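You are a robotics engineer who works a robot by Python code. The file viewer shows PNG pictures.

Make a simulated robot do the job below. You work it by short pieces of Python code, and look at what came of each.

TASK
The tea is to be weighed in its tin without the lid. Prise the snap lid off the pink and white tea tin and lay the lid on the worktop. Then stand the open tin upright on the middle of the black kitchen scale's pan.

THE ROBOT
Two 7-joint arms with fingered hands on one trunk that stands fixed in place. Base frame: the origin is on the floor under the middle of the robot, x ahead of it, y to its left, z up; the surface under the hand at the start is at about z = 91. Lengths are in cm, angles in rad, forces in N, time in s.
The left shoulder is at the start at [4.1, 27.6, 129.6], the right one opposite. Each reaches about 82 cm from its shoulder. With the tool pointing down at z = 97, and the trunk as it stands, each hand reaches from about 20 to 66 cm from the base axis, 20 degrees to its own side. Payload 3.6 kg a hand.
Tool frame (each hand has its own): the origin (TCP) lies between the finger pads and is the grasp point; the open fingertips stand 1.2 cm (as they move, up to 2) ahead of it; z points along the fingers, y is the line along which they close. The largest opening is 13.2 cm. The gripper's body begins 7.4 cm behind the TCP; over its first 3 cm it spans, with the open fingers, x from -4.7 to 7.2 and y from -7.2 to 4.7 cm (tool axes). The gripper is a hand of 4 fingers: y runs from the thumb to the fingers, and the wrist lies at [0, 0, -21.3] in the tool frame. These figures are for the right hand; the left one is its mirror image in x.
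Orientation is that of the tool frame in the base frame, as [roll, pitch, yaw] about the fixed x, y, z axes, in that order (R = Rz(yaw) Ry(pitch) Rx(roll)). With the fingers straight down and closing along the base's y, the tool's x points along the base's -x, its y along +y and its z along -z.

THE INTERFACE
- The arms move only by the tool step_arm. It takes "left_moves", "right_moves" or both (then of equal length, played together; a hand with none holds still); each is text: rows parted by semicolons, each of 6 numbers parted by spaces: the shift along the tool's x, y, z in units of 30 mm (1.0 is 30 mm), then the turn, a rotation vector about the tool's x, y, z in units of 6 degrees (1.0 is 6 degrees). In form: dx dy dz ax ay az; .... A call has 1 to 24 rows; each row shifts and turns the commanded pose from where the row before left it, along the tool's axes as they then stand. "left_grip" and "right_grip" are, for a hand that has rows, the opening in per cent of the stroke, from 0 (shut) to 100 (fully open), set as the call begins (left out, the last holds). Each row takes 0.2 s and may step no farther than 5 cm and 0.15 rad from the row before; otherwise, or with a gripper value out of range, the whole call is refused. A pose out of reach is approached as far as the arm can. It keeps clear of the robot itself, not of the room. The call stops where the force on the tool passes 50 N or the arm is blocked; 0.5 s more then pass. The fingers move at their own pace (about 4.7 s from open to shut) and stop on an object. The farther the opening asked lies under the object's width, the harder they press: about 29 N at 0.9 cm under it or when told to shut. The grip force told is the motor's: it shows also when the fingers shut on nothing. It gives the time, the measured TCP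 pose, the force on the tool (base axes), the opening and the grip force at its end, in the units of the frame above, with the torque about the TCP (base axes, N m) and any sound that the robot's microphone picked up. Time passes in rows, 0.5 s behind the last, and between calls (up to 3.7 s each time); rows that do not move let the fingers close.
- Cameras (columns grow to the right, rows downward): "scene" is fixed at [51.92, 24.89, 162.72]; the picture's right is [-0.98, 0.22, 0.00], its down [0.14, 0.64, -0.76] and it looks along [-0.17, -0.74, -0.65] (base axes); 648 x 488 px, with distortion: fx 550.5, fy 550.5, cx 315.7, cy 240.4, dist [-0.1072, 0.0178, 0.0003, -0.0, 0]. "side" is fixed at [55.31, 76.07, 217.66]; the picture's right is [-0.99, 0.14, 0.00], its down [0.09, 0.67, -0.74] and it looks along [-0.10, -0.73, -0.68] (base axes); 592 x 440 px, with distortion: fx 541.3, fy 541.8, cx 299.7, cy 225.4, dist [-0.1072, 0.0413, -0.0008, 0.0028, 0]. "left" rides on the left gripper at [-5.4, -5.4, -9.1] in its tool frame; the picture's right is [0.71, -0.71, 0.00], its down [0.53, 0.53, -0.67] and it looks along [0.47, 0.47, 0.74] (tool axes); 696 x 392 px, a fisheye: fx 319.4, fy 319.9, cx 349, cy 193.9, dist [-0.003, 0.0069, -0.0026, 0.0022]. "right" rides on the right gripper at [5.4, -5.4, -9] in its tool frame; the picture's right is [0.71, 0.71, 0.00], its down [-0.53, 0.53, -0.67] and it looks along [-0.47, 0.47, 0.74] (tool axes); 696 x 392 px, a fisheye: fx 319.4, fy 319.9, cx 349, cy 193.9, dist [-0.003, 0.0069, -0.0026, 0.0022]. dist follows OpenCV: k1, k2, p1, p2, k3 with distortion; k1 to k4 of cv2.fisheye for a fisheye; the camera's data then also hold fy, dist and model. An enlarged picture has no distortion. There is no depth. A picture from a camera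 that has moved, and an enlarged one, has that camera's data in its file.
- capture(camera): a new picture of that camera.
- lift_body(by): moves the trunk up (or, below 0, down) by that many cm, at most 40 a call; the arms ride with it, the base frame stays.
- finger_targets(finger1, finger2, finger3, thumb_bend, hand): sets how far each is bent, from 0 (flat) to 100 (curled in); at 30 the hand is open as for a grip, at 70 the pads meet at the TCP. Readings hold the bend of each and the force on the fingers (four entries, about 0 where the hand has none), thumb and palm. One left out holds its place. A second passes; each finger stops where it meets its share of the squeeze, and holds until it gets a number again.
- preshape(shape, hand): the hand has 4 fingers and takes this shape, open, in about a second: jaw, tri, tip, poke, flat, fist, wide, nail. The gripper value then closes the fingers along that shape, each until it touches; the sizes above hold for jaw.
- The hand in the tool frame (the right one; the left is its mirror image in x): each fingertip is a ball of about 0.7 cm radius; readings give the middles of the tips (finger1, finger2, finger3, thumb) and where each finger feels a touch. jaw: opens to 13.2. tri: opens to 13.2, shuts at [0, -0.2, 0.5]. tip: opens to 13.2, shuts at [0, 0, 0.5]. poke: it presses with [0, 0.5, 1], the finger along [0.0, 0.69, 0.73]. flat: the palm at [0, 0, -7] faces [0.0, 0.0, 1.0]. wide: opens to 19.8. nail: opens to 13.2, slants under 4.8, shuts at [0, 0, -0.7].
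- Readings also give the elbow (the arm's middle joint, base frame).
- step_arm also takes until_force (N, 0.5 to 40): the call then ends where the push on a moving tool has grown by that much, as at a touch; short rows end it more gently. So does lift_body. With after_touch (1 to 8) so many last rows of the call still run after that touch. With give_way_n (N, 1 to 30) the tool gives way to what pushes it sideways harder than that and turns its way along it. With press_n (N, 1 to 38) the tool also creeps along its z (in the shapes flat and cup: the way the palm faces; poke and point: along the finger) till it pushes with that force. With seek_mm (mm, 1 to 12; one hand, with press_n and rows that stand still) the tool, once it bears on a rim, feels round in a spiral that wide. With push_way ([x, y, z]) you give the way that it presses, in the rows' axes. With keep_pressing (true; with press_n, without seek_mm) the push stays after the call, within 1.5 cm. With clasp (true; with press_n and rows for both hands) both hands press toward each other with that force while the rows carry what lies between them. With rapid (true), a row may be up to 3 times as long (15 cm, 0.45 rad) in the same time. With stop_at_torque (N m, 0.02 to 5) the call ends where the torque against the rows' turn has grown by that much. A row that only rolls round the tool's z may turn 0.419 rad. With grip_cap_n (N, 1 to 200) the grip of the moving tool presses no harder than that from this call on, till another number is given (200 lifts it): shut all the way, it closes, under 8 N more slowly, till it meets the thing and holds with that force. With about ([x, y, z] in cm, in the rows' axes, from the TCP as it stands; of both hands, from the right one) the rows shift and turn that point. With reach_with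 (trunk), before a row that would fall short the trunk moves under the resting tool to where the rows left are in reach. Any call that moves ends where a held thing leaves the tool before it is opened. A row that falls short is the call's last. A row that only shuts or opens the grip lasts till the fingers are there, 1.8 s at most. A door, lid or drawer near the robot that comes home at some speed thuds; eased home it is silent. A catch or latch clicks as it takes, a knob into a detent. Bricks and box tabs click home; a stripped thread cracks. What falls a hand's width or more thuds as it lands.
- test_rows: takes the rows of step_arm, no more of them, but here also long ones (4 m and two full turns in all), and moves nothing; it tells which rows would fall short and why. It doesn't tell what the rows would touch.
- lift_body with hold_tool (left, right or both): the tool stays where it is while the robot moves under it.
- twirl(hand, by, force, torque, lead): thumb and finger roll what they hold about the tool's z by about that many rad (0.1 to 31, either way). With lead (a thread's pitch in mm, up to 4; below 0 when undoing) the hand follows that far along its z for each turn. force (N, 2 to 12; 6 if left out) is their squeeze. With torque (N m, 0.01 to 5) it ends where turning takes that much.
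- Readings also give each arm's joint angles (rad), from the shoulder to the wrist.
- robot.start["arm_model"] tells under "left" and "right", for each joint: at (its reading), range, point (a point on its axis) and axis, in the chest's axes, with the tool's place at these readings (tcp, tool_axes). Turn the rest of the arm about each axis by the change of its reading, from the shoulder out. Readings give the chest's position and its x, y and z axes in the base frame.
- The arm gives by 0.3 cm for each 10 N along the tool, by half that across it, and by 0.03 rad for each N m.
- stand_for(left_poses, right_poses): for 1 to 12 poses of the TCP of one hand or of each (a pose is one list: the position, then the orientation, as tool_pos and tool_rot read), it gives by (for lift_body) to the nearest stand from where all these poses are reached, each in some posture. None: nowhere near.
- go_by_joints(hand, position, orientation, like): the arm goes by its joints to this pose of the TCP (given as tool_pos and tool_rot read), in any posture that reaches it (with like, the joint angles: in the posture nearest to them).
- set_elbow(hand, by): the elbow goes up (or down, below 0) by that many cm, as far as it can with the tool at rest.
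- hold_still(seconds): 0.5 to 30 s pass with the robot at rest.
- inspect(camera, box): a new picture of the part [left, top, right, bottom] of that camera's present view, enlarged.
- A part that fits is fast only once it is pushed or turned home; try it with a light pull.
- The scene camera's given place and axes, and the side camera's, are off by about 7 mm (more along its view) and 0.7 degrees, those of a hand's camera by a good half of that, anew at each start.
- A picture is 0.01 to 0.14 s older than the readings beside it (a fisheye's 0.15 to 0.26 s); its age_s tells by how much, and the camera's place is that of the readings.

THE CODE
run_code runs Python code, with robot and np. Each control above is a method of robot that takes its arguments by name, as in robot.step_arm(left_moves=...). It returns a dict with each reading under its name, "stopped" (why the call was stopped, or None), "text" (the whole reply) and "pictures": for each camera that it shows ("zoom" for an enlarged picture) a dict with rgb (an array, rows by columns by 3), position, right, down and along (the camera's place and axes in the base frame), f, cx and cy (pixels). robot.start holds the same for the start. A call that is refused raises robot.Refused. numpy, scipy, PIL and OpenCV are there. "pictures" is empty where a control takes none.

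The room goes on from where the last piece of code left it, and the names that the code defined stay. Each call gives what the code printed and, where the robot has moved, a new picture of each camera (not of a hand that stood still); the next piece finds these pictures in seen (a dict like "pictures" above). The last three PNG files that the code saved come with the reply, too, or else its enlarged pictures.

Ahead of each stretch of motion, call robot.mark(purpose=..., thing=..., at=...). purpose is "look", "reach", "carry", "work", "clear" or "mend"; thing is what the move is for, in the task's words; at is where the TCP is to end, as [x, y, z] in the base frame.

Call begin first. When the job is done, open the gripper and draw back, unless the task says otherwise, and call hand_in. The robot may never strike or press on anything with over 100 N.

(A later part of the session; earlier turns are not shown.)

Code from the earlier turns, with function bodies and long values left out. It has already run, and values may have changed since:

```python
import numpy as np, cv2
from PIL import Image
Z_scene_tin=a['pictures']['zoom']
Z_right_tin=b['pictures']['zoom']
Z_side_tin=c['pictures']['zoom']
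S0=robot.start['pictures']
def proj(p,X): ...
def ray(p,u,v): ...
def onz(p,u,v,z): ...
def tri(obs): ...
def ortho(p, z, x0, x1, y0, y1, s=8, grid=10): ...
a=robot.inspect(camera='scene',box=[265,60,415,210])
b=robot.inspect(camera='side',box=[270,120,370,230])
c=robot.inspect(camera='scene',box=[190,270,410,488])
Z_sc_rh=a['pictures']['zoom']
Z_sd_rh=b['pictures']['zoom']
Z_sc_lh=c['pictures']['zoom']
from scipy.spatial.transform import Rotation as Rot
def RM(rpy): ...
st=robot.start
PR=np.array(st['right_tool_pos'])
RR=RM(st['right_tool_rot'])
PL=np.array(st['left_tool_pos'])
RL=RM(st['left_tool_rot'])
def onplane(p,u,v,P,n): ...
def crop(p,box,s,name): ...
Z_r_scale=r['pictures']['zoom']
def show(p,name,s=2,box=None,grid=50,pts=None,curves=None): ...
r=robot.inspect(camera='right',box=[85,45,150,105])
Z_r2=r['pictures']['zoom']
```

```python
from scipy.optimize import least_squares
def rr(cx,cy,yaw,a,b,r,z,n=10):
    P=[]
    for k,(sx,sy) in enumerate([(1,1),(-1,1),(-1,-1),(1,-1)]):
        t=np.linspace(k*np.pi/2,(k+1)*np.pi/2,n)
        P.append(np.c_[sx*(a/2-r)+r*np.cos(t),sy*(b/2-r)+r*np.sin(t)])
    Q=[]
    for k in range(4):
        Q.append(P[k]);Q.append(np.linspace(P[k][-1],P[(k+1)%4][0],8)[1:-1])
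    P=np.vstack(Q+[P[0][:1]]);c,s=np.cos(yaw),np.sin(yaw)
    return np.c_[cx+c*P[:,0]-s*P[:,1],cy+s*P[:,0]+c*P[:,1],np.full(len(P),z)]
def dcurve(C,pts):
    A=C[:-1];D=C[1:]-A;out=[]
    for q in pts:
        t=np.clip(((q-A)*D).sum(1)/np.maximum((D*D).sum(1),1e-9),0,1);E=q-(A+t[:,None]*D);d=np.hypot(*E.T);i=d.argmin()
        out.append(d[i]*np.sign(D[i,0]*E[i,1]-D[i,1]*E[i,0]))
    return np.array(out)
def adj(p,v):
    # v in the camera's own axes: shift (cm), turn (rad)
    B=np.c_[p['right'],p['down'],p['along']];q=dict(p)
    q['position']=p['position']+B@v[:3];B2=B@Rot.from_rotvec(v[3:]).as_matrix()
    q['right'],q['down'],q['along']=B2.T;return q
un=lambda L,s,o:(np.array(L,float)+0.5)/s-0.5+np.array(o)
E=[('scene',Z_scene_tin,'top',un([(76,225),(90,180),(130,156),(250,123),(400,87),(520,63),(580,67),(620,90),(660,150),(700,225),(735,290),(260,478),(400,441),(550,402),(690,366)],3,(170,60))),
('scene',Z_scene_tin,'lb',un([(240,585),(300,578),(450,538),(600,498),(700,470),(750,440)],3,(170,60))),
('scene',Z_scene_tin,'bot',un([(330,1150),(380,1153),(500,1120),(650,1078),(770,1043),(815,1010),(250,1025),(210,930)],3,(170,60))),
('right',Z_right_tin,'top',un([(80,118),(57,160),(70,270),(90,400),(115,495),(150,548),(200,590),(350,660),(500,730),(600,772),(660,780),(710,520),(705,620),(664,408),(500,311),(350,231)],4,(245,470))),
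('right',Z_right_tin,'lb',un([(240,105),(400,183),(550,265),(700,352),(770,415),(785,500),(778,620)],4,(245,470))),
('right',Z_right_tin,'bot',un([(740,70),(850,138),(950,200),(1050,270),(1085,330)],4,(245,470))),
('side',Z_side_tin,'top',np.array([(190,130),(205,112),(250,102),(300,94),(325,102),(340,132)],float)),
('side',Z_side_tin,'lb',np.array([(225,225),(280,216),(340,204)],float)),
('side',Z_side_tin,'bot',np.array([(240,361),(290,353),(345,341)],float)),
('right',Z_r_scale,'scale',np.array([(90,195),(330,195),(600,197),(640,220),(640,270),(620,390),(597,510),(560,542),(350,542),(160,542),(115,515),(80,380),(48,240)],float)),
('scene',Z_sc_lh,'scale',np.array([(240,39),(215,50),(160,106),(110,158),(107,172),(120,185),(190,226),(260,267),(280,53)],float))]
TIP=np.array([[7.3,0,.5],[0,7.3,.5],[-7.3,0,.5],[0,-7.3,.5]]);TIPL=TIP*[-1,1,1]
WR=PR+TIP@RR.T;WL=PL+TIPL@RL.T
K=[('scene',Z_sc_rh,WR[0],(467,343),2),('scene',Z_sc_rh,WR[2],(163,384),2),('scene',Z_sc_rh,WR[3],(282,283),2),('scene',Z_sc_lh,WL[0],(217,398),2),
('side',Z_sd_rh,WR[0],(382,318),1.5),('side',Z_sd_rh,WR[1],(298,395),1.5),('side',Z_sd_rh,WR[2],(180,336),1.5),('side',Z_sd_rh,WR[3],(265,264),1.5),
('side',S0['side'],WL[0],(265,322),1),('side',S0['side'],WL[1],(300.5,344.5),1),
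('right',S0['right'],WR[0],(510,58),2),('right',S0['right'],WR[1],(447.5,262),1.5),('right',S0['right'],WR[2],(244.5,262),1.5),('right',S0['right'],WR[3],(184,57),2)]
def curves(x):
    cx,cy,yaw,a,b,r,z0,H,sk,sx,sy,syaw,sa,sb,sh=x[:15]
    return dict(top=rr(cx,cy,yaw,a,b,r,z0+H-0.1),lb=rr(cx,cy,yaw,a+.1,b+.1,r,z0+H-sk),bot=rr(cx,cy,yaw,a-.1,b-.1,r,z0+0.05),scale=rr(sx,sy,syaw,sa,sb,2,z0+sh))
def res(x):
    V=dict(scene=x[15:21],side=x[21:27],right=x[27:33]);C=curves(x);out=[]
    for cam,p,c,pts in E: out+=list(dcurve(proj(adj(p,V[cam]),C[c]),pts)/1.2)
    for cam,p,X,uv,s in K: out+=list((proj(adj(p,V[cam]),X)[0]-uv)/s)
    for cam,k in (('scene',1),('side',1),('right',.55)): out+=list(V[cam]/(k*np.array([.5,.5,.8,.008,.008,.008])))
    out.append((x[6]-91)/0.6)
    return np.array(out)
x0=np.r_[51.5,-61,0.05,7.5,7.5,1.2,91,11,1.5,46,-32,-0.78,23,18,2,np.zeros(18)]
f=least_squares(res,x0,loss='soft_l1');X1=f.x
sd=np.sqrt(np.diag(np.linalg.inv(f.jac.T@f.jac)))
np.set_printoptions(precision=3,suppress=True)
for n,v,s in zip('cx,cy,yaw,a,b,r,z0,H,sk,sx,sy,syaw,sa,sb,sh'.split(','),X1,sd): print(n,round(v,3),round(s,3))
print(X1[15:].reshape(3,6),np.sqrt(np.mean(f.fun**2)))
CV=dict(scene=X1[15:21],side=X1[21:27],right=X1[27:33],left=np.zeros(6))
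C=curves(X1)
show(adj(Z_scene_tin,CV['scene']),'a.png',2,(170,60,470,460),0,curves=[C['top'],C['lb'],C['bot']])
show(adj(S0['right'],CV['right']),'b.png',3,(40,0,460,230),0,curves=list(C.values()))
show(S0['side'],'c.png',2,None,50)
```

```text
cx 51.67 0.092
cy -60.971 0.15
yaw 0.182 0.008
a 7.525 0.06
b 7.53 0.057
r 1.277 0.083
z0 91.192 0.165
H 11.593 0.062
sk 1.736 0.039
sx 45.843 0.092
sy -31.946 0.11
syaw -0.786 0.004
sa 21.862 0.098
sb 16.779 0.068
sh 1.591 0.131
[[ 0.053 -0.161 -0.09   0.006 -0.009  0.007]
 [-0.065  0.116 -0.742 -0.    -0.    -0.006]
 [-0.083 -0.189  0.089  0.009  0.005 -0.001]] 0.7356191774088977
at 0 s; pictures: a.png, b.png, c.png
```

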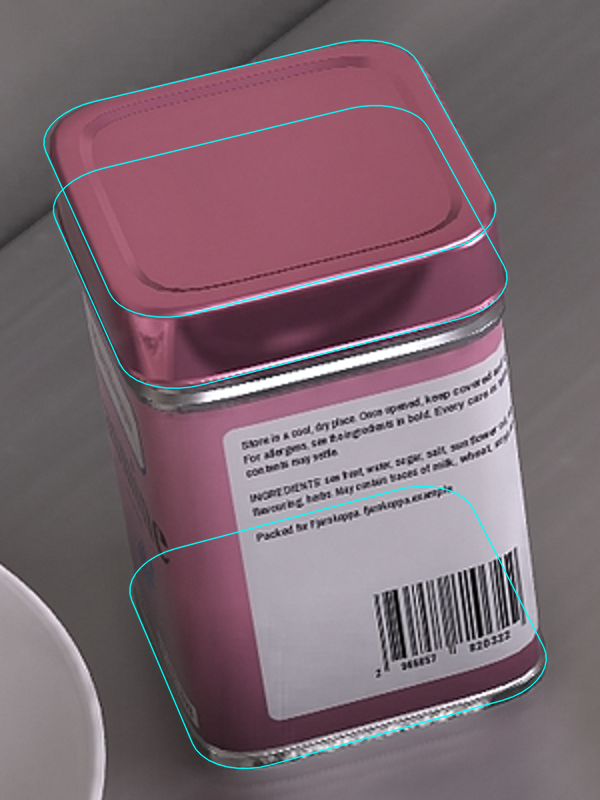

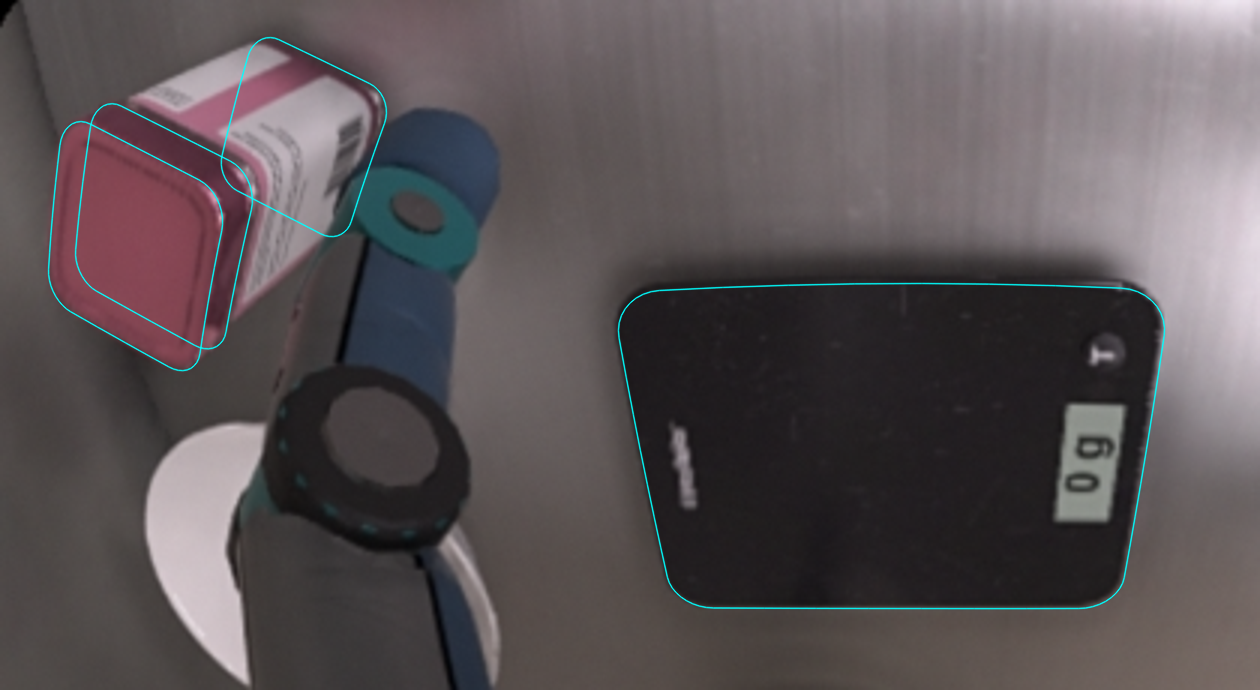

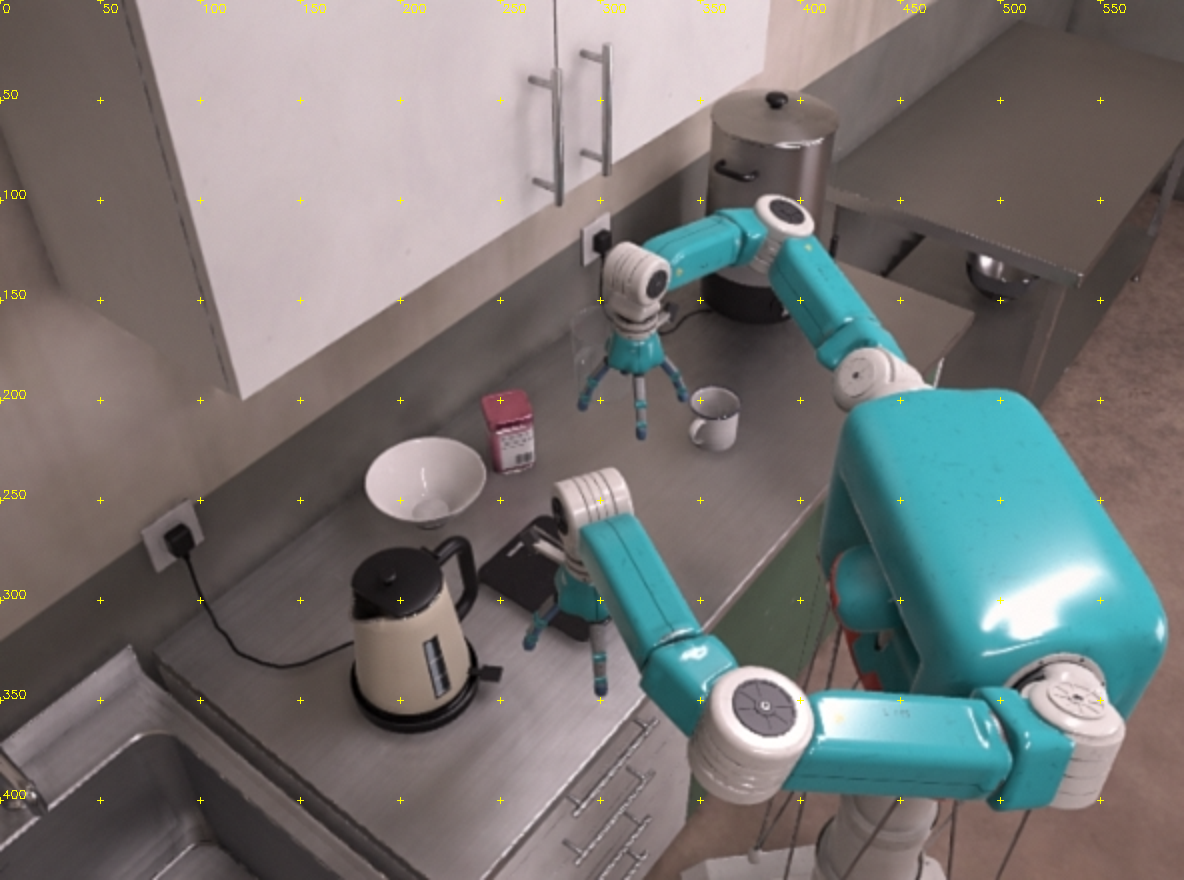

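```python
sd_=adj(S0['side'],CV['side']);sc_=adj(S0['scene'],CV['scene']);rc_=adj(S0['right'],CV['right'])
n=np.array([1,-1,0.])
for uv in [(80,325),(150,276),(240,215)]: q=onz(sd_,*uv,91.2);print('wall base',q,q@n)
for uv in [(245,438),(355,311),(410,252)]: q=onz(sd_,*uv,91.2);print('edge',q,q@n)
q=onplane(sd_,30,143,[134,0,0],n);print('cab at wall',q)
for uv in [(121,199),(382,35)]: w=onz(sd_,*uv,q[2]);print('cab front',w,w@n)
for z in (140,145,150):
    print(z,[ (onz(sc_,*uv,z)@n).round(1) for uv in [(0,28),(52,0)]],onz(sd_,121,199,z)@n)
print('mug top',tri([(sc_,398,184),(sd_,357,201)]), 'mug handle',onz(sc_,381,205,97),'bowl rim',[onz(sc_,*uv,98.5) for uv in [(204,255),(94,272),(150,226),(150,301)]])
print('jug top',[onz(adj(Z_sc_rh,CV['scene']),*uv,106) for uv in [(104,225),(200,175),(190,272)]],'jug base',[onz(adj(Z_sc_rh,CV['scene']),*uv,91.2) for uv in [(200,438),(268,400)]])
print('kettle handle',tri([(sc_,170,318),(rc_,299,350)]))
AM=robot.start['arm_model']
def fk(h,q,cp=None,ca=None):
    m=AM[h];cp=np.array(st['chest position'] if cp is None else cp);ca=np.array(st['chest axes'] if ca is None else ca).T
    R=np.eye(3);t=np.zeros(3);pts=[];axs=[]
    for i in range(7):
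        p=np.array(m['point'][i]);a=np.array(m['axis'][i]);pts.append(R@p+t);axs.append(R@a)
        Ri=Rot.from_rotvec(a/np.linalg.norm(a)*(q[i]-m['at'][i])).as_matrix()
        t=t+R@(p-Ri@p);R=R@Ri
    return cp+ca@(R@np.array(m['tcp'])+t),ca@R@np.array(m['tool_axes']).T,cp+np.array(pts)@ca.T
def ik(h,P,R,q0,w=0.02,dz=0):
    lo,hi=np.array(AM[h]['range']).T;cp=np.array(st['chest position'])+[0,0,dz]
    def r(q):
        p,Rr,_=fk(h,q,cp);return np.r_[p-P,30*Rot.from_matrix(Rr@R.T).as_rotvec(),w*(q-q0)*10]
    f=least_squares(r,np.clip(q0,lo+1e-3,hi-1e-3),bounds=(lo,hi));return f.x,np.linalg.norm(f.fun[:6])
def Rz(a): return Rot.from_euler('z',a).as_matrix()
RD=np.diag([-1.,1,-1])
qR0=np.array(st['right_joint angles']);qL0=np.array(st['left_joint angles'])
print(fk('right',qR0)[0],fk('left',qL0)[0])
q,e=ik('right',np.array([51.67,-60.97,102.8]),Rz(.182)@RD,qR0);print(q,e,fk('right',q)[2][3])
```

```text
wall base [106.196 -26.016  91.2  ] 132.21197893458026
wall base [ 86.564 -43.166  91.2  ] 129.73035960036657
wall base [ 56.448 -68.671  91.2  ] 125.11907939805752
edge [60.07  14.403 91.2  ] 45.667224561723536
edge [ 25.012 -21.065  91.2  ] 46.076844121638445
edge [  1.788 -42.785  91.2  ] 44.57351473593546
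cab at wall [102.487 -31.513 150.874]
cab front [ 79.056  -8.174 150.874] 87.23023021930496
cab front [  8.737 -77.871 150.874] 86.60768109426911
140 [np.float64(130.1), np.float64(135.5)] 104.77934228144538
145 [np.float64(107.6), np.float64(111.8)] 96.71038716011824
150 [np.float64(85.1), np.float64(88.1)] 88.64143203879114
mug top (array([ 16.226, -61.437,  99.152]), [0.09, 0.09]) mug handle [ 20.727 -58.046  97.   ] bowl rim [array([ 56.099, -49.453,  98.5  ]), array([ 75.199, -49.436,  98.5  ]), array([ 65.607, -60.072,  98.5  ]), array([ 65.495, -40.25 ,  98.5  ])]
jug top [array([ 39.011, -77.738, 106.   ]), array([ 31.506, -83.027, 106.   ]), array([ 34.696, -70.52 , 106.   ])] jug base [array([ 33.941, -73.143,  91.2  ]), array([ 28.282, -76.548,  91.2  ])]
kettle handle (array([ 60.469, -23.667, 111.807]), [0.37, 0.37])
[ 33.835 -42.108 118.014] [ 45.146  -0.862 117.647]
[ 1.027  1.128 -0.846  0.725 -1.738  1.558  1.159] 0.014405776368521698 [ 24.274 -51.599 124.927]
at 0 s; pictures: none, as the robot has not moved
```

```python
from scipy.interpolate import CubicSpline
from scipy.spatial.transform import Slerp
from math import comb
zt=adj(Z_scene_tin,CV['scene'])
print('wall',[onz(zt,*uv,91.2)@n for uv in [(30,297),(415,0),(190,168)]])
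print('chest',[onz(sd_,*uv,138) for uv in [(425,205),(510,197),(583,315),(490,340)]])
def rows_of(poses):
    out=[]
    for (p0,R0),(p1,R1) in zip(poses[:-1],poses[1:]):
        d=R0.T@(p1-p0)/3.0;a=np.degrees(Rot.from_matrix(R0.T@R1).as_rotvec())/6
        out.append(' '.join(f'{v:.5f}' for v in np.r_[d,a]))
    return '; '.join(out)
def ease(N,a=0.25):
    t=(np.arange(N)+.5)/N;v=np.minimum(1,np.minimum(t,1-t)/a);s=np.r_[0,np.cumsum(v)];return s/s[-1]
def bez(ctrl,R0,R1,N,r0=0,r1=1,a=0.25):
    ctrl=np.array(ctrl,float);m=len(ctrl)-1;t=np.linspace(0,1,400)
    B=sum(comb(m,k)*(t**k*(1-t)**(m-k))[:,None]*ctrl[k] for k in range(m+1))
    L=np.r_[0,np.cumsum(np.linalg.norm(np.diff(B,axis=0),axis=1))];L=L/L[-1] if L[-1]>1e-9 else t
    sl=Slerp([0,1],Rot.from_matrix([R0,R1]))
    return [(np.array([np.interp(s,L,B[:,i]) for i in range(3)]),sl(np.clip((s-r0)/(r1-r0),0,1)).as_matrix()) for s in ease(N,a)]
def maxstep(poses):
    return max(np.linalg.norm(b[0]-a[0]) for a,b in zip(poses,poses[1:])),max(Rot.from_matrix(a[1].T@b[1]).magnitude() for a,b in zip(poses,poses[1:]))
def pose(r,h): return np.array(r[h+'_tool_pos'],float),RM(r[h+'_tool_rot'])
def sideR(head,al):
    z=np.array([np.cos(head)*np.cos(al),np.sin(head)*np.cos(al),-np.sin(al)])
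    dn=np.array([-np.cos(head)*np.sin(al),-np.sin(head)*np.sin(al),-np.cos(al)])
    w=np.cross(z,dn) # (x+y)/sqrt2
    return np.c_[(dn+w)/2**.5,(w-dn)/2**.5,z]
Z0=91.2;TIN=np.array([51.67,-60.97]);P=np.array([27.5,-37.5])
RLs=sideR(-np.pi/2,np.radians(5));print(RLs,np.linalg.det(RLs))
Rg=Rz(.182)@RD
rp=[(PR,RR),(np.r_[TIN,108],Rg),(np.r_[TIN,103],Rg),(np.r_[P,106],RD),(np.r_[P,103],RD),(np.r_[P,103],RD)]
lp=[(PL,RL),(PL,RL),(PL,RL),(np.r_[P+[0,10],102],RLs),(np.r_[P+[0,10],102],RLs),(np.r_[P+[0,1.4],101],RLs)]
t=robot.test_rows(left_moves=rows_of(lp),right_moves=rows_of(rp));print(t['text'])
q=qL0
for p,R in bez([PL,[36,-14,108],np.r_[P+[0,10],102],np.r_[P+[0,1.4],101]],RL,RLs,12,0,0.8):
    q,e=ik('left',p,R,q);print(q,round(e,2),fk('left',q)[2][3])
print(Rot.from_matrix(RL.T@RLs).magnitude())
```

```text
wall [np.float64(133.0877714552416), np.float64(133.62480624966003), np.float64(133.70151064572548)]
chest [array([ 13.828, -12.97 , 138.   ]), array([ -7.249, -13.179, 138.   ]), array([ -6.649,  22.214, 138.   ]), array([ 13.437,  24.953, 138.   ])]
[[ 0.707  0.707  0.   ]
 [ 0.062 -0.062 -0.996]
 [-0.704  0.704 -0.087]] 0.9999999999999999
left hand would fall short: row 3, 4, 5 (row 3: joint 5 at its end (1 is at the shoulder); short by 13.8 cm and 0.977 rad; the last pose is in reach with the trunk moved by -45.0 cm; with reach_with the robot looks for a place from which the rows are in reach)
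left fingertips at the last pose, as now bent (base frame): [[22.2, -37.2, 106.2], [32.5, -37.2, 106.2], [32.5, -36.3, 95.9], [22.2, -36.3, 95.9]]
right fingertips at the last pose, as now bent (base frame): [[20.2, -37.5, 102.6], [27.4, -30.3, 102.6], [34.6, -37.5, 102.6], [27.4, -44.8, 102.6]]
[ 1.745  0.408 -1.241  1.338 -1.391  1.659 -0.274] 0.0 [ 34.839  26.177 135.768]
[ 1.739  0.415 -1.242  1.394 -1.424  1.623 -0.272] 0.0 [ 34.873  26.449 135.648]
[ 1.721  0.429 -1.249  1.548 -1.535  1.522 -0.266] 0.0 [ 34.973  27.037 135.183]
[ 1.688  0.43  -1.282  1.759 -1.762  1.376 -0.251] 0.0 [ 35.159  27.38  134.055]
[ 1.635  0.399 -1.353  1.939 -2.106  1.24  -0.238] 0.0 [ 35.395  26.993 131.884]
[ 1.557  0.345 -1.454  2.025 -2.5    1.127 -0.262] 0.0 [ 35.46   26.17  128.615]
[ 1.162  0.243 -1.331  2.004 -2.862  1.065 -0.721] 0.13 [ 32.655  26.87  115.917]
[ 0.541 -0.005 -1.024  1.872 -2.862  0.831 -1.773] 0.02 [ 19.299  23.993 101.112]
[ 0.737  0.052 -1.215  1.659 -2.742  0.369 -1.893] 0.0 [ 24.024  24.435 104.489]
[ 0.927 -0.029 -1.389  1.391 -2.731  0.02  -1.891] 0.0 [ 26.863  20.654 108.286]
[ 0.932 -0.165 -1.4    1.216 -2.739 -0.024 -1.899] 0.0 [ 25.318  16.665 108.411]
[ 0.955 -0.255 -1.411  1.081 -2.733 -0.07  -1.89 ] 0.0 [ 24.382  14.015 109.111]
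[ 0.968 -0.287 -1.416  1.029 -2.729 -0.091 -1.883] 0.0 [ 24.062  13.071 109.48 ]
2.5699260729086006
at 0 s; pictures: scene, side
```

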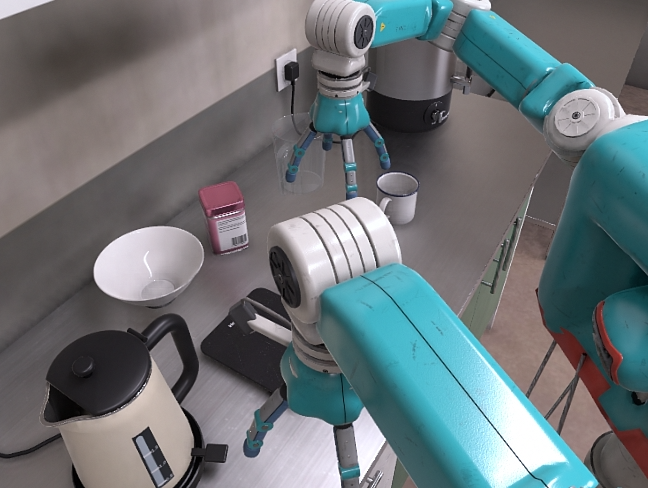

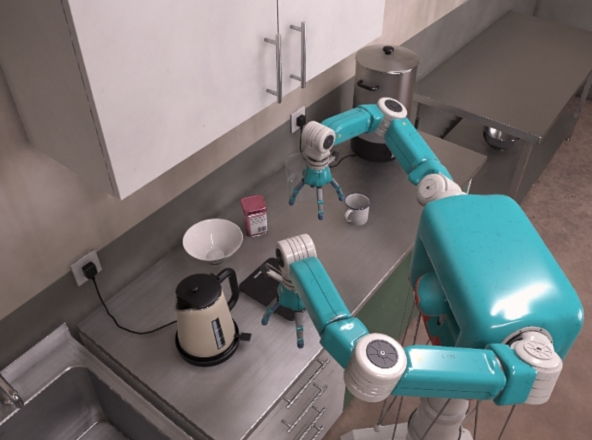

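```python
np.set_printoptions(precision=2,suppress=True,linewidth=160)
def ik_fix(h,P,R,q0,j,val,dz=0):
    lo,hi=np.array(AM[h]['range']).T;cp=np.array(st['chest position'])+[0,0,dz]
    def r(q):
        p,Rr,_=fk(h,q,cp);return np.r_[p-P,30*Rot.from_matrix(Rr@R.T).as_rotvec(),5*(q[j]-val)]
    f=least_squares(r,np.clip(q0,lo+1e-3,hi-1e-3),bounds=(lo,hi));return f.x,np.linalg.norm(f.fun)
for hd in (-80,-90,-100):
    h=np.radians(hd);R=sideR(h,np.radians(5));T=np.r_[P-1.4*np.array([np.cos(h),np.sin(h)]),101]
    print('heading',hd)
    for j1 in (1.0,1.2,1.4,1.6):
        q,e=ik_fix('left',T,R,np.array([j1,-.2,-1.6,1.1,-1.3,-0.6,-2.6]),0,j1);F=fk('left',q)[2];print(q,round(e,2),F[3],F[5])
    print(robot.stand_for(left_poses=[list(T)+list(Rot.from_matrix(R).as_euler('xyz'))])['text'])
```

```text
heading -80
[ 1.28 -0.33 -1.81  1.06 -1.05 -0.52 -3.  ] 1.78 [ 26.3   10.09 115.48] [ 24.34 -15.43 101.95]
[ 1.36 -0.34 -1.87  1.1  -0.94 -0.58 -3.  ] 0.95 [ 26.71   9.42 117.19] [ 23.92 -15.32 102.42]
[ 1.42 -0.35 -1.91  1.12 -0.87 -0.62 -3.  ] 0.1 [ 26.9    8.92 118.4 ] [ 23.61 -15.25 102.81]
[ 1.58 -0.4  -2.05  1.12 -0.77 -0.74 -2.84] 0.14 [ 26.3    6.8  121.54] [ 23.59 -15.2  102.91]
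by: -50.0
heading -90
[ 1.   -0.28 -1.45  1.03 -2.42 -0.11 -2.15] 0.0 [ 24.52  12.98 110.06] [ 27.5  -14.9  102.85]
[ 1.2  -0.28 -1.67  1.03 -1.66 -0.28 -2.6 ] 0.0 [ 26.67  11.8  114.01] [ 27.5  -14.9  102.85]
[ 1.4  -0.32 -1.89  1.03 -1.37 -0.48 -2.57] 0.0 [ 27.38   9.68 118.15] [ 27.5  -14.9  102.85]
[ 1.6  -0.4  -2.11  1.02 -1.14 -0.67 -2.45] 0.0 [ 26.46   6.81 121.97] [ 27.5  -14.9  102.85]
by: None
heading -100
[ 1.15 -0.31 -1.55  0.85 -2.86 -0.37 -1.53] 0.75 [ 25.64  11.26 113.08] [ 31.29 -15.18 102.71]
[ 1.2  -0.32 -1.62  0.84 -2.67 -0.39 -1.63] 0.0 [ 26.08  10.87 114.14] [ 31.42 -15.24 102.85]
[ 1.4  -0.35 -1.9   0.84 -2.01 -0.53 -1.93] 0.0 [ 26.76   8.98 118.  ] [ 31.42 -15.24 102.85]
[ 1.55 -0.4  -2.12  0.85 -1.64 -0.67 -2.01] 0.29 [ 26.32   7.11 120.81] [ 31.37 -15.13 102.98]
by: None
at 0 s; pictures: scene, side
```

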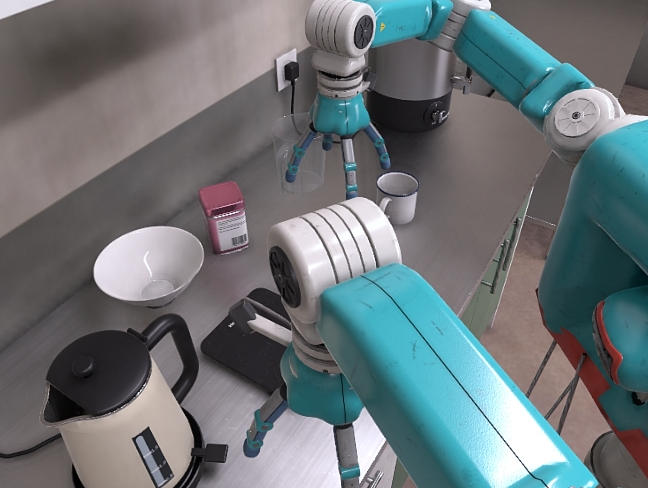

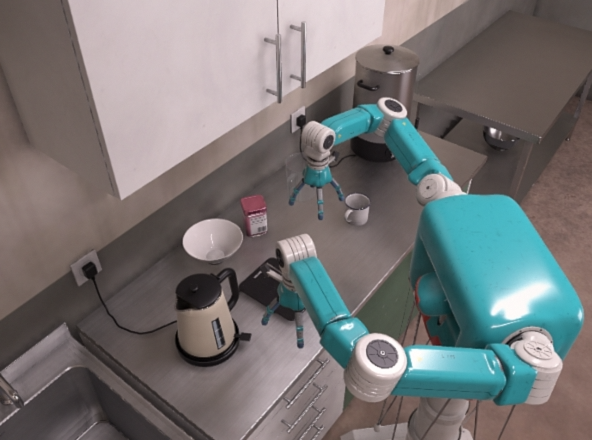

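```python
import time
def Lpose(P,hd,al=5,z=101,back=1.4):
    h=np.radians(hd);return np.r_[np.array(P)-back*np.array([np.cos(h),np.sin(h)]),z],sideR(h,np.radians(al))
def p6(T,R): return [float(v) for v in T]+[float(v) for v in Rot.from_matrix(R).as_euler('xyz')]
t0=time.time()
for Pc in [(28,-34),(25,-31),(35,-19.5),(48,-9)]:
    for hd in (-90,-75,-60,-45):
        T,R=Lpose(Pc,hd)
        q,e=ik_fix('left',T,R,np.array([1.2,-.2,-1.6,1.1,-1.3,-0.6,-2.6]),0,1.2)
        print(Pc,hd,robot.stand_for(left_poses=[p6(T,R)])['text'],q,round(e,2),round(time.time()-t0))
```

```text
(28, -34) -90 by: -10.0 [ 1.2  -0.15 -1.69  1.21 -1.49 -0.31 -2.78] 0.0 0
(28, -34) -75 by: -50.0 [ 1.52 -0.31 -2.02  1.29 -0.7  -0.85 -3.  ] 1.74 0
(28, -34) -60 by: None [ 1.67 -0.4  -2.09  1.36 -0.35 -1.12 -3.  ] 3.64 1
(28, -34) -45 by: None [ 1.76 -0.4  -2.04  1.46 -0.11 -1.29 -3.  ] 7.54 1
(25, -31) -90 by: -10.0 [ 1.27 -0.08 -1.81  1.42 -1.2  -0.46 -3.  ] 0.46 1
(25, -31) -75 by: -20.0 [ 1.61 -0.3  -2.1   1.48 -0.61 -1.04 -3.  ] 2.2 1
(25, -31) -60 by: -50.0 [ 1.72 -0.4  -2.11  1.53 -0.3  -1.28 -3.  ] 3.67 1
(25, -31) -45 by: None [ 1.78 -0.4  -2.04  1.6  -0.08 -1.43 -3.  ] 7.22 1
(35, -19.5) -90 by: 0.0 [ 1.2   0.3  -1.72  1.54 -1.89 -0.37 -2.42] 0.0 1
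(35, -19.5) -75 by: 0.0 [ 1.41  0.2  -2.    1.67 -1.02 -0.8  -3.  ] 1.15 2
(35, -19.5) -60 by: 0.0 [ 1.62 -0.05 -2.2   1.73 -0.55 -1.28 -3.  ] 2.19 2
(35, -19.5) -45 by: -30.0 [ 1.69 -0.23 -2.19  1.71 -0.18 -1.54 -3.  ] 2.53 2
(48, -9) -90 by: -10.0 [ 1.2   0.46 -1.67  1.19 -2.66 -0.68 -1.58] 0.0 2
(48, -9) -75 by: -10.0 [ 1.2   0.53 -1.73  1.47 -1.88 -0.46 -2.32] 0.0 2
(48, -9) -60 by: 0.0 [ 1.28  0.49 -1.87  1.64 -1.07 -0.7  -3.  ] 0.43 2
(48, -9) -45 by: 0.0 [ 1.53  0.26 -2.18  1.71 -0.59 -1.21 -3.  ] 1.69 3
at 0 s; pictures: scene, side
```

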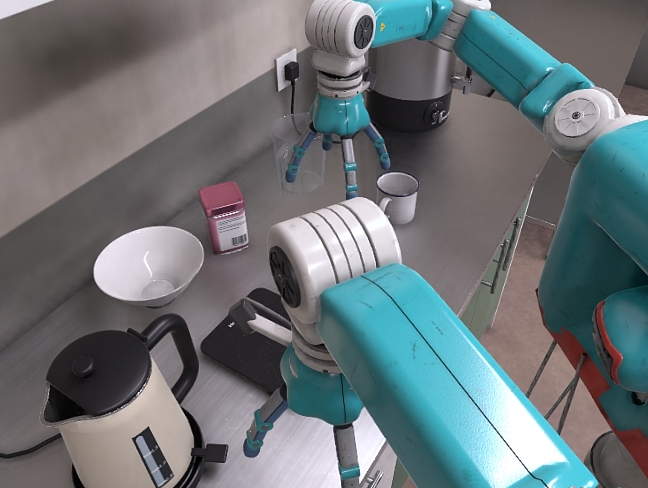

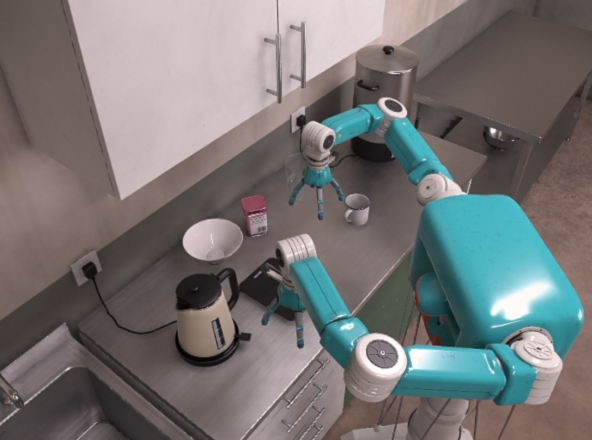

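```python
def jpath(h,q0,q1,N,p0,R0,a=0.25):
    # poses along a straight joint path; the model's start offset fades out
    f0=fk(h,q0);dp=p0-f0[0];dr=Rot.from_matrix(R0@f0[1].T).as_rotvec();out=[]
    for s in ease(N,a):
        p,R,_=fk(h,q0+(q1-q0)*s);R=Rot.from_matrix(R).as_matrix()
        out.append((p+dp*(1-s),Rot.from_rotvec(dr*(1-s)).as_matrix()@R))
    out[0]=(p0,R0);return out
for Pc in [(28,-34),(26.5,-32),(26,-30)]:
  for hd in (-90,-97,-104):
    T1,R=Lpose(Pc,hd,back=9,z=101.7);T,_=Lpose(Pc,hd)
    q1,e=ik_fix('left',T1,R,np.array([1.3,0,-1.8,1.4,-1.5,-0.6,-2.5]),0,1.35)
    lp=jpath('left',qL0,q1,20,PL,RL)+[(T,R)]
    t=robot.test_rows(left_moves=rows_of(lp))
    print(Pc,hd,q1,round(e,2),maxstep(lp[:-1]),t['text'].split('\n')[0])
```

```text
(28, -34) -90 [ 1.35  0.06 -1.87  1.55 -1.23 -0.53 -2.91] 0.0 (np.float64(3.43627666872295), 0.20922559994730452) left hand would fall short: row 21 (row 21: the arm would meet the robot's body; short by 0.8 cm and 0.0 rad; the last pose is in reach with the trunk moved by -5.0 cm; with reach_with the robot looks for a place from which the rows are in reach)
(28, -34) -97 [ 1.35  0.07 -1.84  1.43 -1.71 -0.45 -2.44] 0.0 (np.float64(3.1550852772222235), 0.1900334038566563) left hand would fall short: row 21 (row 21: the arm would meet the robot's body; short by 1.0 cm and 0.0 rad; the last pose is in reach with the trunk moved by -5.0 cm; with reach_with the robot looks for a place from which the rows are in reach)
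(28, -34) -104 [ 1.35  0.05 -1.82  1.28 -2.23 -0.5  -1.93] 0.0 (np.float64(3.1060151382217054), 0.19831170473350548) left hand would fall short: row 21 (row 21: the arm would meet the robot's body; short by 1.9 cm and 0.0 rad; the last pose is in reach with the trunk moved by -10.0 cm; with reach_with the robot looks for a place from which the rows are in reach)
(26.5, -32) -90 [ 1.35  0.11 -1.89  1.66 -1.17 -0.58 -3.  ] 0.0 (np.float64(3.4712810648324277), 0.2169099551181351) every row is in reach
(26.5, -32) -97 [ 1.35  0.13 -1.87  1.55 -1.59 -0.47 -2.59] 0.0 (np.float64(3.1465064363293807), 0.194685575908408) every row is in reach
(26.5, -32) -104 [ 1.35  0.11 -1.84  1.41 -2.11 -0.49 -2.08] 0.0 (np.float64(3.011460570580535), 0.19599548372775494) every row is in reach
(26, -30) -90 [ 1.38  0.15 -1.94  1.73 -1.17 -0.64 -3.  ] 0.16 (np.float64(3.449661710771596), 0.21892688729490514) every row is in reach
(26, -30) -97 [ 1.35  0.18 -1.89  1.63 -1.56 -0.49 -2.65] 0.0 (np.float64(3.095239310331717), 0.19827992805082645) every row is in reach
(26, -30) -104 [ 1.35  0.17 -1.86  1.5  -2.06 -0.49 -2.16] 0.0 (np.float64(2.929321412376333), 0.19530248560639232) every row is in reach
at 0 s; pictures: scene, side
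```

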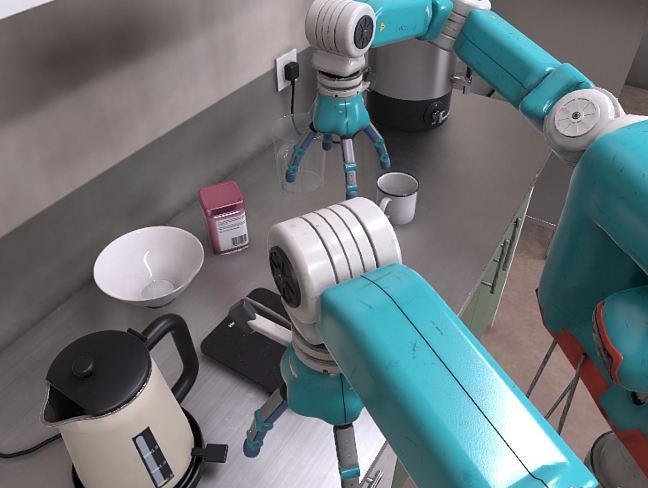

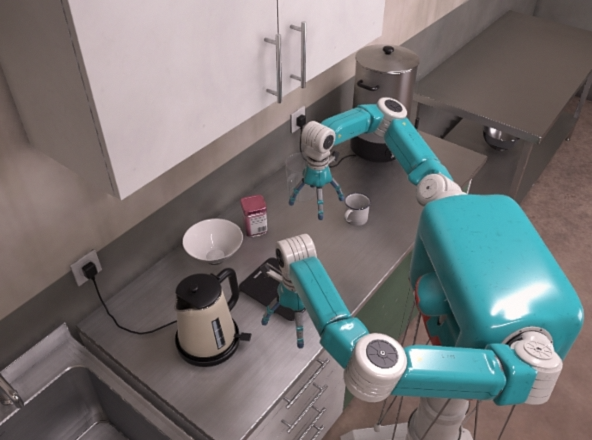

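```python
P=np.array([26.5,-32.0]);HD=-96
def finger(r):
    # (radius,z) of base, pip, dip, tip
    pts=np.array([[3.4,-8.0],[5.9,-4.1],[6.95,-1.35],[7.3,0.5]]);v=pts-pts[0];L=np.linalg.norm(v[3])
    d=np.arcsin((r-3.4)/L)-np.arctan2(v[3,0],v[3,1]);c,s=np.cos(d),np.sin(d)
    return pts[0]+np.c_[c*v[:,0]+s*v[:,1],-s*v[:,0]+c*v[:,1]]
def spheres(h,p,R,rs):
    m=-1 if h=='left' else 1;S=[]
    for d,r in zip([(m,0),(0,1),(-m,0),(0,-1)],rs):
        F=finger(r)
        for k in range(3):
            for t in np.linspace(0,1,5):
                a=F[k]*(1-t)+F[k+1]*t;S.append([d[0]*a[0],d[1]*a[0],a[1],[.95,.85,.72][k]])
    for a in np.arange(0,6.28,.4): S.append([3.6*np.cos(a),3.6*np.sin(a),-8.1,1.1])
    S+=[[0,0,-12,4.7],[0,0,-16,4.5],[0,0,-21.3,6.5],[m*6.2,-6.2,-10.5,2.3]]
    S=np.array(S);return np.c_[p+S[:,:3]@R.T,S[:,3]]
def gap(A,B): return (np.linalg.norm(A[:,None,:3]-B[None,:,:3],axis=2)-A[:,None,3]-B[None,:,3]).min()
T1,RLs=Lpose(P,HD,back=10,z=101.8);T,_=Lpose(P,HD)
q1,e=ik_fix('left',T1,RLs,np.array([1.3,0,-1.8,1.4,-1.5,-0.6,-2.5]),0,1.35);print(q1)
lp=jpath('left',qL0,q1,24,PL,RL,a=0.16)
Rp=Rz(np.radians(HD+90))@RD
ZG=103.3
rp=bez([np.r_[TIN,ZG],np.r_[TIN,ZG+7],np.r_[40,-52,ZG+6],np.r_[P+[0,-3],ZG+7],np.r_[P,ZG+1]],Rg,Rp,24,0.1,0.9)
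for (p,R),(p2,R2) in zip(lp,rp):
    A=spheres('left',p,R,[10.5]*4);B=spheres('right',p2,R2,[4.45]*4)
    print(p,'low',round((A[:,2]-A[:,3]).min(),1),'maxx',round((A[:,0]+A[:,3]).max(),1),p2,'gap',round(gap(A,B),1))
print(maxstep(lp),gap(spheres('left',T,RLs,[10.5,10.5,6.1,6.1]),spheres('right',np.r_[P,ZG],Rp,[4.45]*4)))
L=[(PL,RL)]+jpath('left',qL0,q1,16,PL,RL,a=0.16)+[(T,RLs)]*3
Rr=[(PR,RR)]+bez([np.r_[TIN,ZG],np.r_[TIN,ZG+7],np.r_[40,-52,ZG+6],np.r_[P+[0,-3],ZG+7],np.r_[P,ZG]],Rg,Rp,16,0.1,0.9)+[(np.r_[P,ZG],Rp),(np.r_[P,ZG+5],Rp),(np.r_[34,-50,93.3],Rp)]
print(robot.test_rows(left_moves=rows_of(L),right_moves=rows_of(Rr))['text'])
```

```text
[ 1.35  0.15 -1.87  1.6  -1.53 -0.49 -2.67]
[ 45.32  -0.62 117.5 ] low 118.7 maxx 56.5 [ 51.67 -60.97 103.3 ] gap 43.3
[ 45.34  -0.86 117.24] low 118.3 maxx 56.6 [ 51.67 -60.97 103.5 ] gap 43.1
[ 45.37  -1.56 116.46] low 117.3 maxx 56.6 [ 51.61 -60.92 104.08] gap 42.7
[ 45.39  -2.73 115.21] low 115.6 maxx 56.5 [ 51.36 -60.72 105.  ] gap 41.9
[ 45.32  -4.35 113.52] low 113.4 maxx 56.1 [ 50.7  -60.18 106.07] gap 40.8
[ 45.13  -6.09 111.77] low 111.1 maxx 55.4 [ 49.59 -59.23 107.03] gap 38.8
[ 44.8   -7.78 110.14] low 109.0 maxx 54.5 [ 48.09 -57.89 107.79] gap 36.5
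[ 44.36  -9.42 108.63] low 107.1 maxx 53.3 [ 46.41 -56.33 108.32] gap 34.2
[ 43.79 -11.   107.24] low 105.1 maxx 52.0 [ 44.73 -54.73 108.67] gap 32.2
[ 43.1  -12.52 105.98] low 102.9 maxx 52.2 [ 43.07 -53.08 108.9 ] gap 28.6
[ 42.29 -13.95 104.85] low 100.9 maxx 52.2 [ 41.43 -51.41 109.04] gap 25.3
[ 41.38 -15.3  103.86] low 99.0 maxx 51.8 [ 39.81 -49.71 109.11] gap 22.2
[ 40.37 -16.55 103.01] low 97.2 maxx 51.3 [ 38.21 -47.98 109.11] gap 19.3
[ 39.27 -17.7  102.3 ] low 95.7 maxx 50.4 [ 36.64 -46.24 109.06] gap 16.7
[ 38.1  -18.73 101.73] low 94.4 maxx 49.4 [ 35.09 -44.47 108.95] gap 14.4
[ 36.86 -19.65 101.29] low 93.3 maxx 48.1 [ 33.58 -42.68 108.77] gap 12.3
[ 35.57 -20.43 101.  ] low 92.6 maxx 46.7 [ 32.11 -40.86 108.52] gap 10.5
[ 34.25 -21.07 100.83] low 92.1 maxx 45.1 [ 30.68 -39.03 108.18] gap 9.0
[ 32.91 -21.58 100.8 ] low 91.9 maxx 43.4 [ 29.32 -37.18 107.7 ] gap 7.6
[ 31.56 -21.93 100.88] low 92.0 maxx 41.6 [ 28.16 -35.47 107.09] gap 6.8
[ 30.23 -22.13 101.08] low 92.3 maxx 39.7 [ 27.32 -34.09 106.4 ] gap 6.7
[ 29.03 -22.18 101.35] low 92.9 maxx 38.0 [ 26.8  -33.06 105.65] gap 7.1
[ 28.2  -22.14 101.58] low 93.4 maxx 36.9 [ 26.57 -32.41 104.96] gap 7.7
[ 27.71 -22.08 101.74] low 93.7 maxx 36.4 [ 26.5  -32.09 104.47] gap 8.3
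[ 27.55 -22.05 101.8 ] low 93.9 maxx 36.3 [ 26.5 -32.  104.3] gap 8.5
(np.float64(2.471543364427935), 0.14756009896568753) 2.5048492635215247
right hand would fall short: row 19 (row 19: joint 4, 6 at its end (1 is at the shoulder); short by 5.0 cm and 0.0 rad; another posture of the arm reaches the last pose; with reach_with the robot looks for a place from which the rows are in reach)
left fingertips at the last pose, as now bent (base frame): [[21.3, -31.2, 106.2], [31.5, -32.2, 106.2], [31.6, -31.3, 95.9], [21.4, -30.3, 95.9]]
right fingertips at the last pose, as now bent (base frame): [[26.7, -49.2, 92.8], [34.6, -42.8, 92.8], [41.0, -50.7, 92.8], [33.1, -57.2, 92.8]]
at 0 s; pictures: scene, side
```

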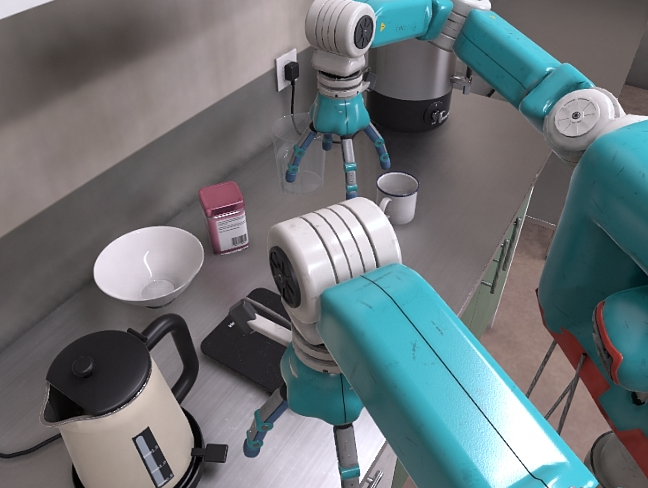

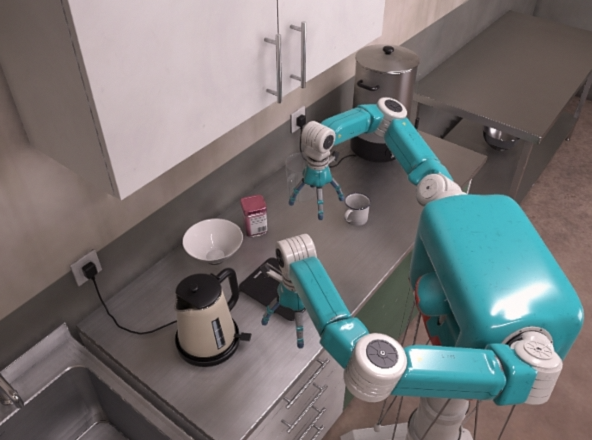

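```python
for j4 in (2.2,2.3,2.4,2.513):
    q=qR0.copy();q[3]=j4;F=fk('right',q)[2];print(j4,np.linalg.norm(F[5]-F[1]))
def test(Pc,hd,al,z,back=1.4,extra=0.8):
    Pc=np.array(Pc,float)
    T1,R=Lpose(Pc,hd,al,back=10,z=z+1.5);T,_=Lpose(Pc,hd,al,z=z,back=back);T2,_=Lpose(Pc,hd,al,z=z-.5,back=back-extra)
    q1,e=ik_fix('left',T1,R,np.array([1.3,0,-1.8,1.4,-1.5,-0.6,-2.5]),0,1.45)
    Rp=Rz(np.radians(hd+90))@RD
    L=[(PL,RL)]+jpath('left',qL0,q1,16,PL,RL,a=0.16)+[(T,R),(T2,R),(T,R),(T,R)]
    Rr=[(PR,RR)]+bez([np.r_[TIN,ZG],np.r_[TIN,ZG+5],np.r_[40,-52,ZG+4],np.r_[Pc+[0,-3],ZG+5],np.r_[Pc,ZG]],Rg,Rp,16,0.1,0.9)+[(np.r_[Pc,ZG],Rp)]*2+[(np.r_[Pc,ZG+4],Rp),(np.r_[35,-49,93.3],Rp)]
    t=robot.test_rows(left_moves=rows_of(L),right_moves=rows_of(Rr))['text']
    g=gap(spheres('left',T,R,[10.5,10.5,6.1,6.1]),spheres('right',np.r_[Pc,ZG],Rp,[4.45]*4))
    qr,e=ik('right',np.r_[Pc,ZG+3],Rp,qR0)
    print(Pc,hd,al,z,q1,'gap',round(g,1),'rj4',qr[3].round(2),[l[:130] for l in t.split('\n') if 'fingertips' not in l])
for Pc in [(27.5,-32.5),(28,-33.5),(28.2,-35)]:
    for hd in (-88,-94):
        test(Pc,hd,8,102.3,back=1.0)
```

```text
2.2 32.48696005478361
2.3 29.91609571642855
2.4 27.272408876716213
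2.513 24.206512663612635
[ 27.5 -32.5] -88 8 102.3 [ 1.54  0.11 -1.96  1.74 -0.97 -0.68 -3.  ] gap 1.9 rj4 2.5 ["left hand would fall short: row 18, 19, 20, 21 (row 18: the arm would meet the robot's body; short by 0.7 cm and 0.0 rad; another "]
[ 27.5 -32.5] -94 8 102.3 [ 1.45  0.16 -1.87  1.67 -1.28 -0.47 -2.82] gap 1.9 rj4 2.5 ['every row is in reach']
[ 28.  -33.5] -88 8 102.3 [ 1.52  0.09 -1.94  1.7  -0.98 -0.64 -3.  ] gap 1.9 rj4 2.47 ["left hand would fall short: row 18, 19, 20, 21 (row 18: the arm would meet the robot's body; short by 1.6 cm and 0.0 rad; another "]
[ 28.  -33.5] -94 8 102.3 [ 1.45  0.14 -1.86  1.62 -1.31 -0.46 -2.77] gap 1.9 rj4 2.47 ["left hand would fall short: row 19 (row 19: the arm would meet the robot's body; short by 1.0 cm and 0.0 rad; another posture of t"]
[ 28.2 -35. ] -88 8 102.3 [ 1.51  0.06 -1.91  1.65 -0.98 -0.61 -3.  ] gap 1.9 rj4 2.45 ["left hand would fall short: row 18, 19, 20, 21 (row 18: the arm would meet the robot's body; short by 3.1 cm and 0.0 rad; the last"]
[ 28.2 -35. ] -94 8 102.3 [ 1.45  0.1  -1.85  1.56 -1.32 -0.44 -2.74] gap 1.9 rj4 2.45 ["left hand would fall short: row 18, 19, 20, 21 (row 18: the arm would meet the robot's body; short by 1.5 cm and 0.0 rad; the last"]
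at 0 s; pictures: scene, side
```

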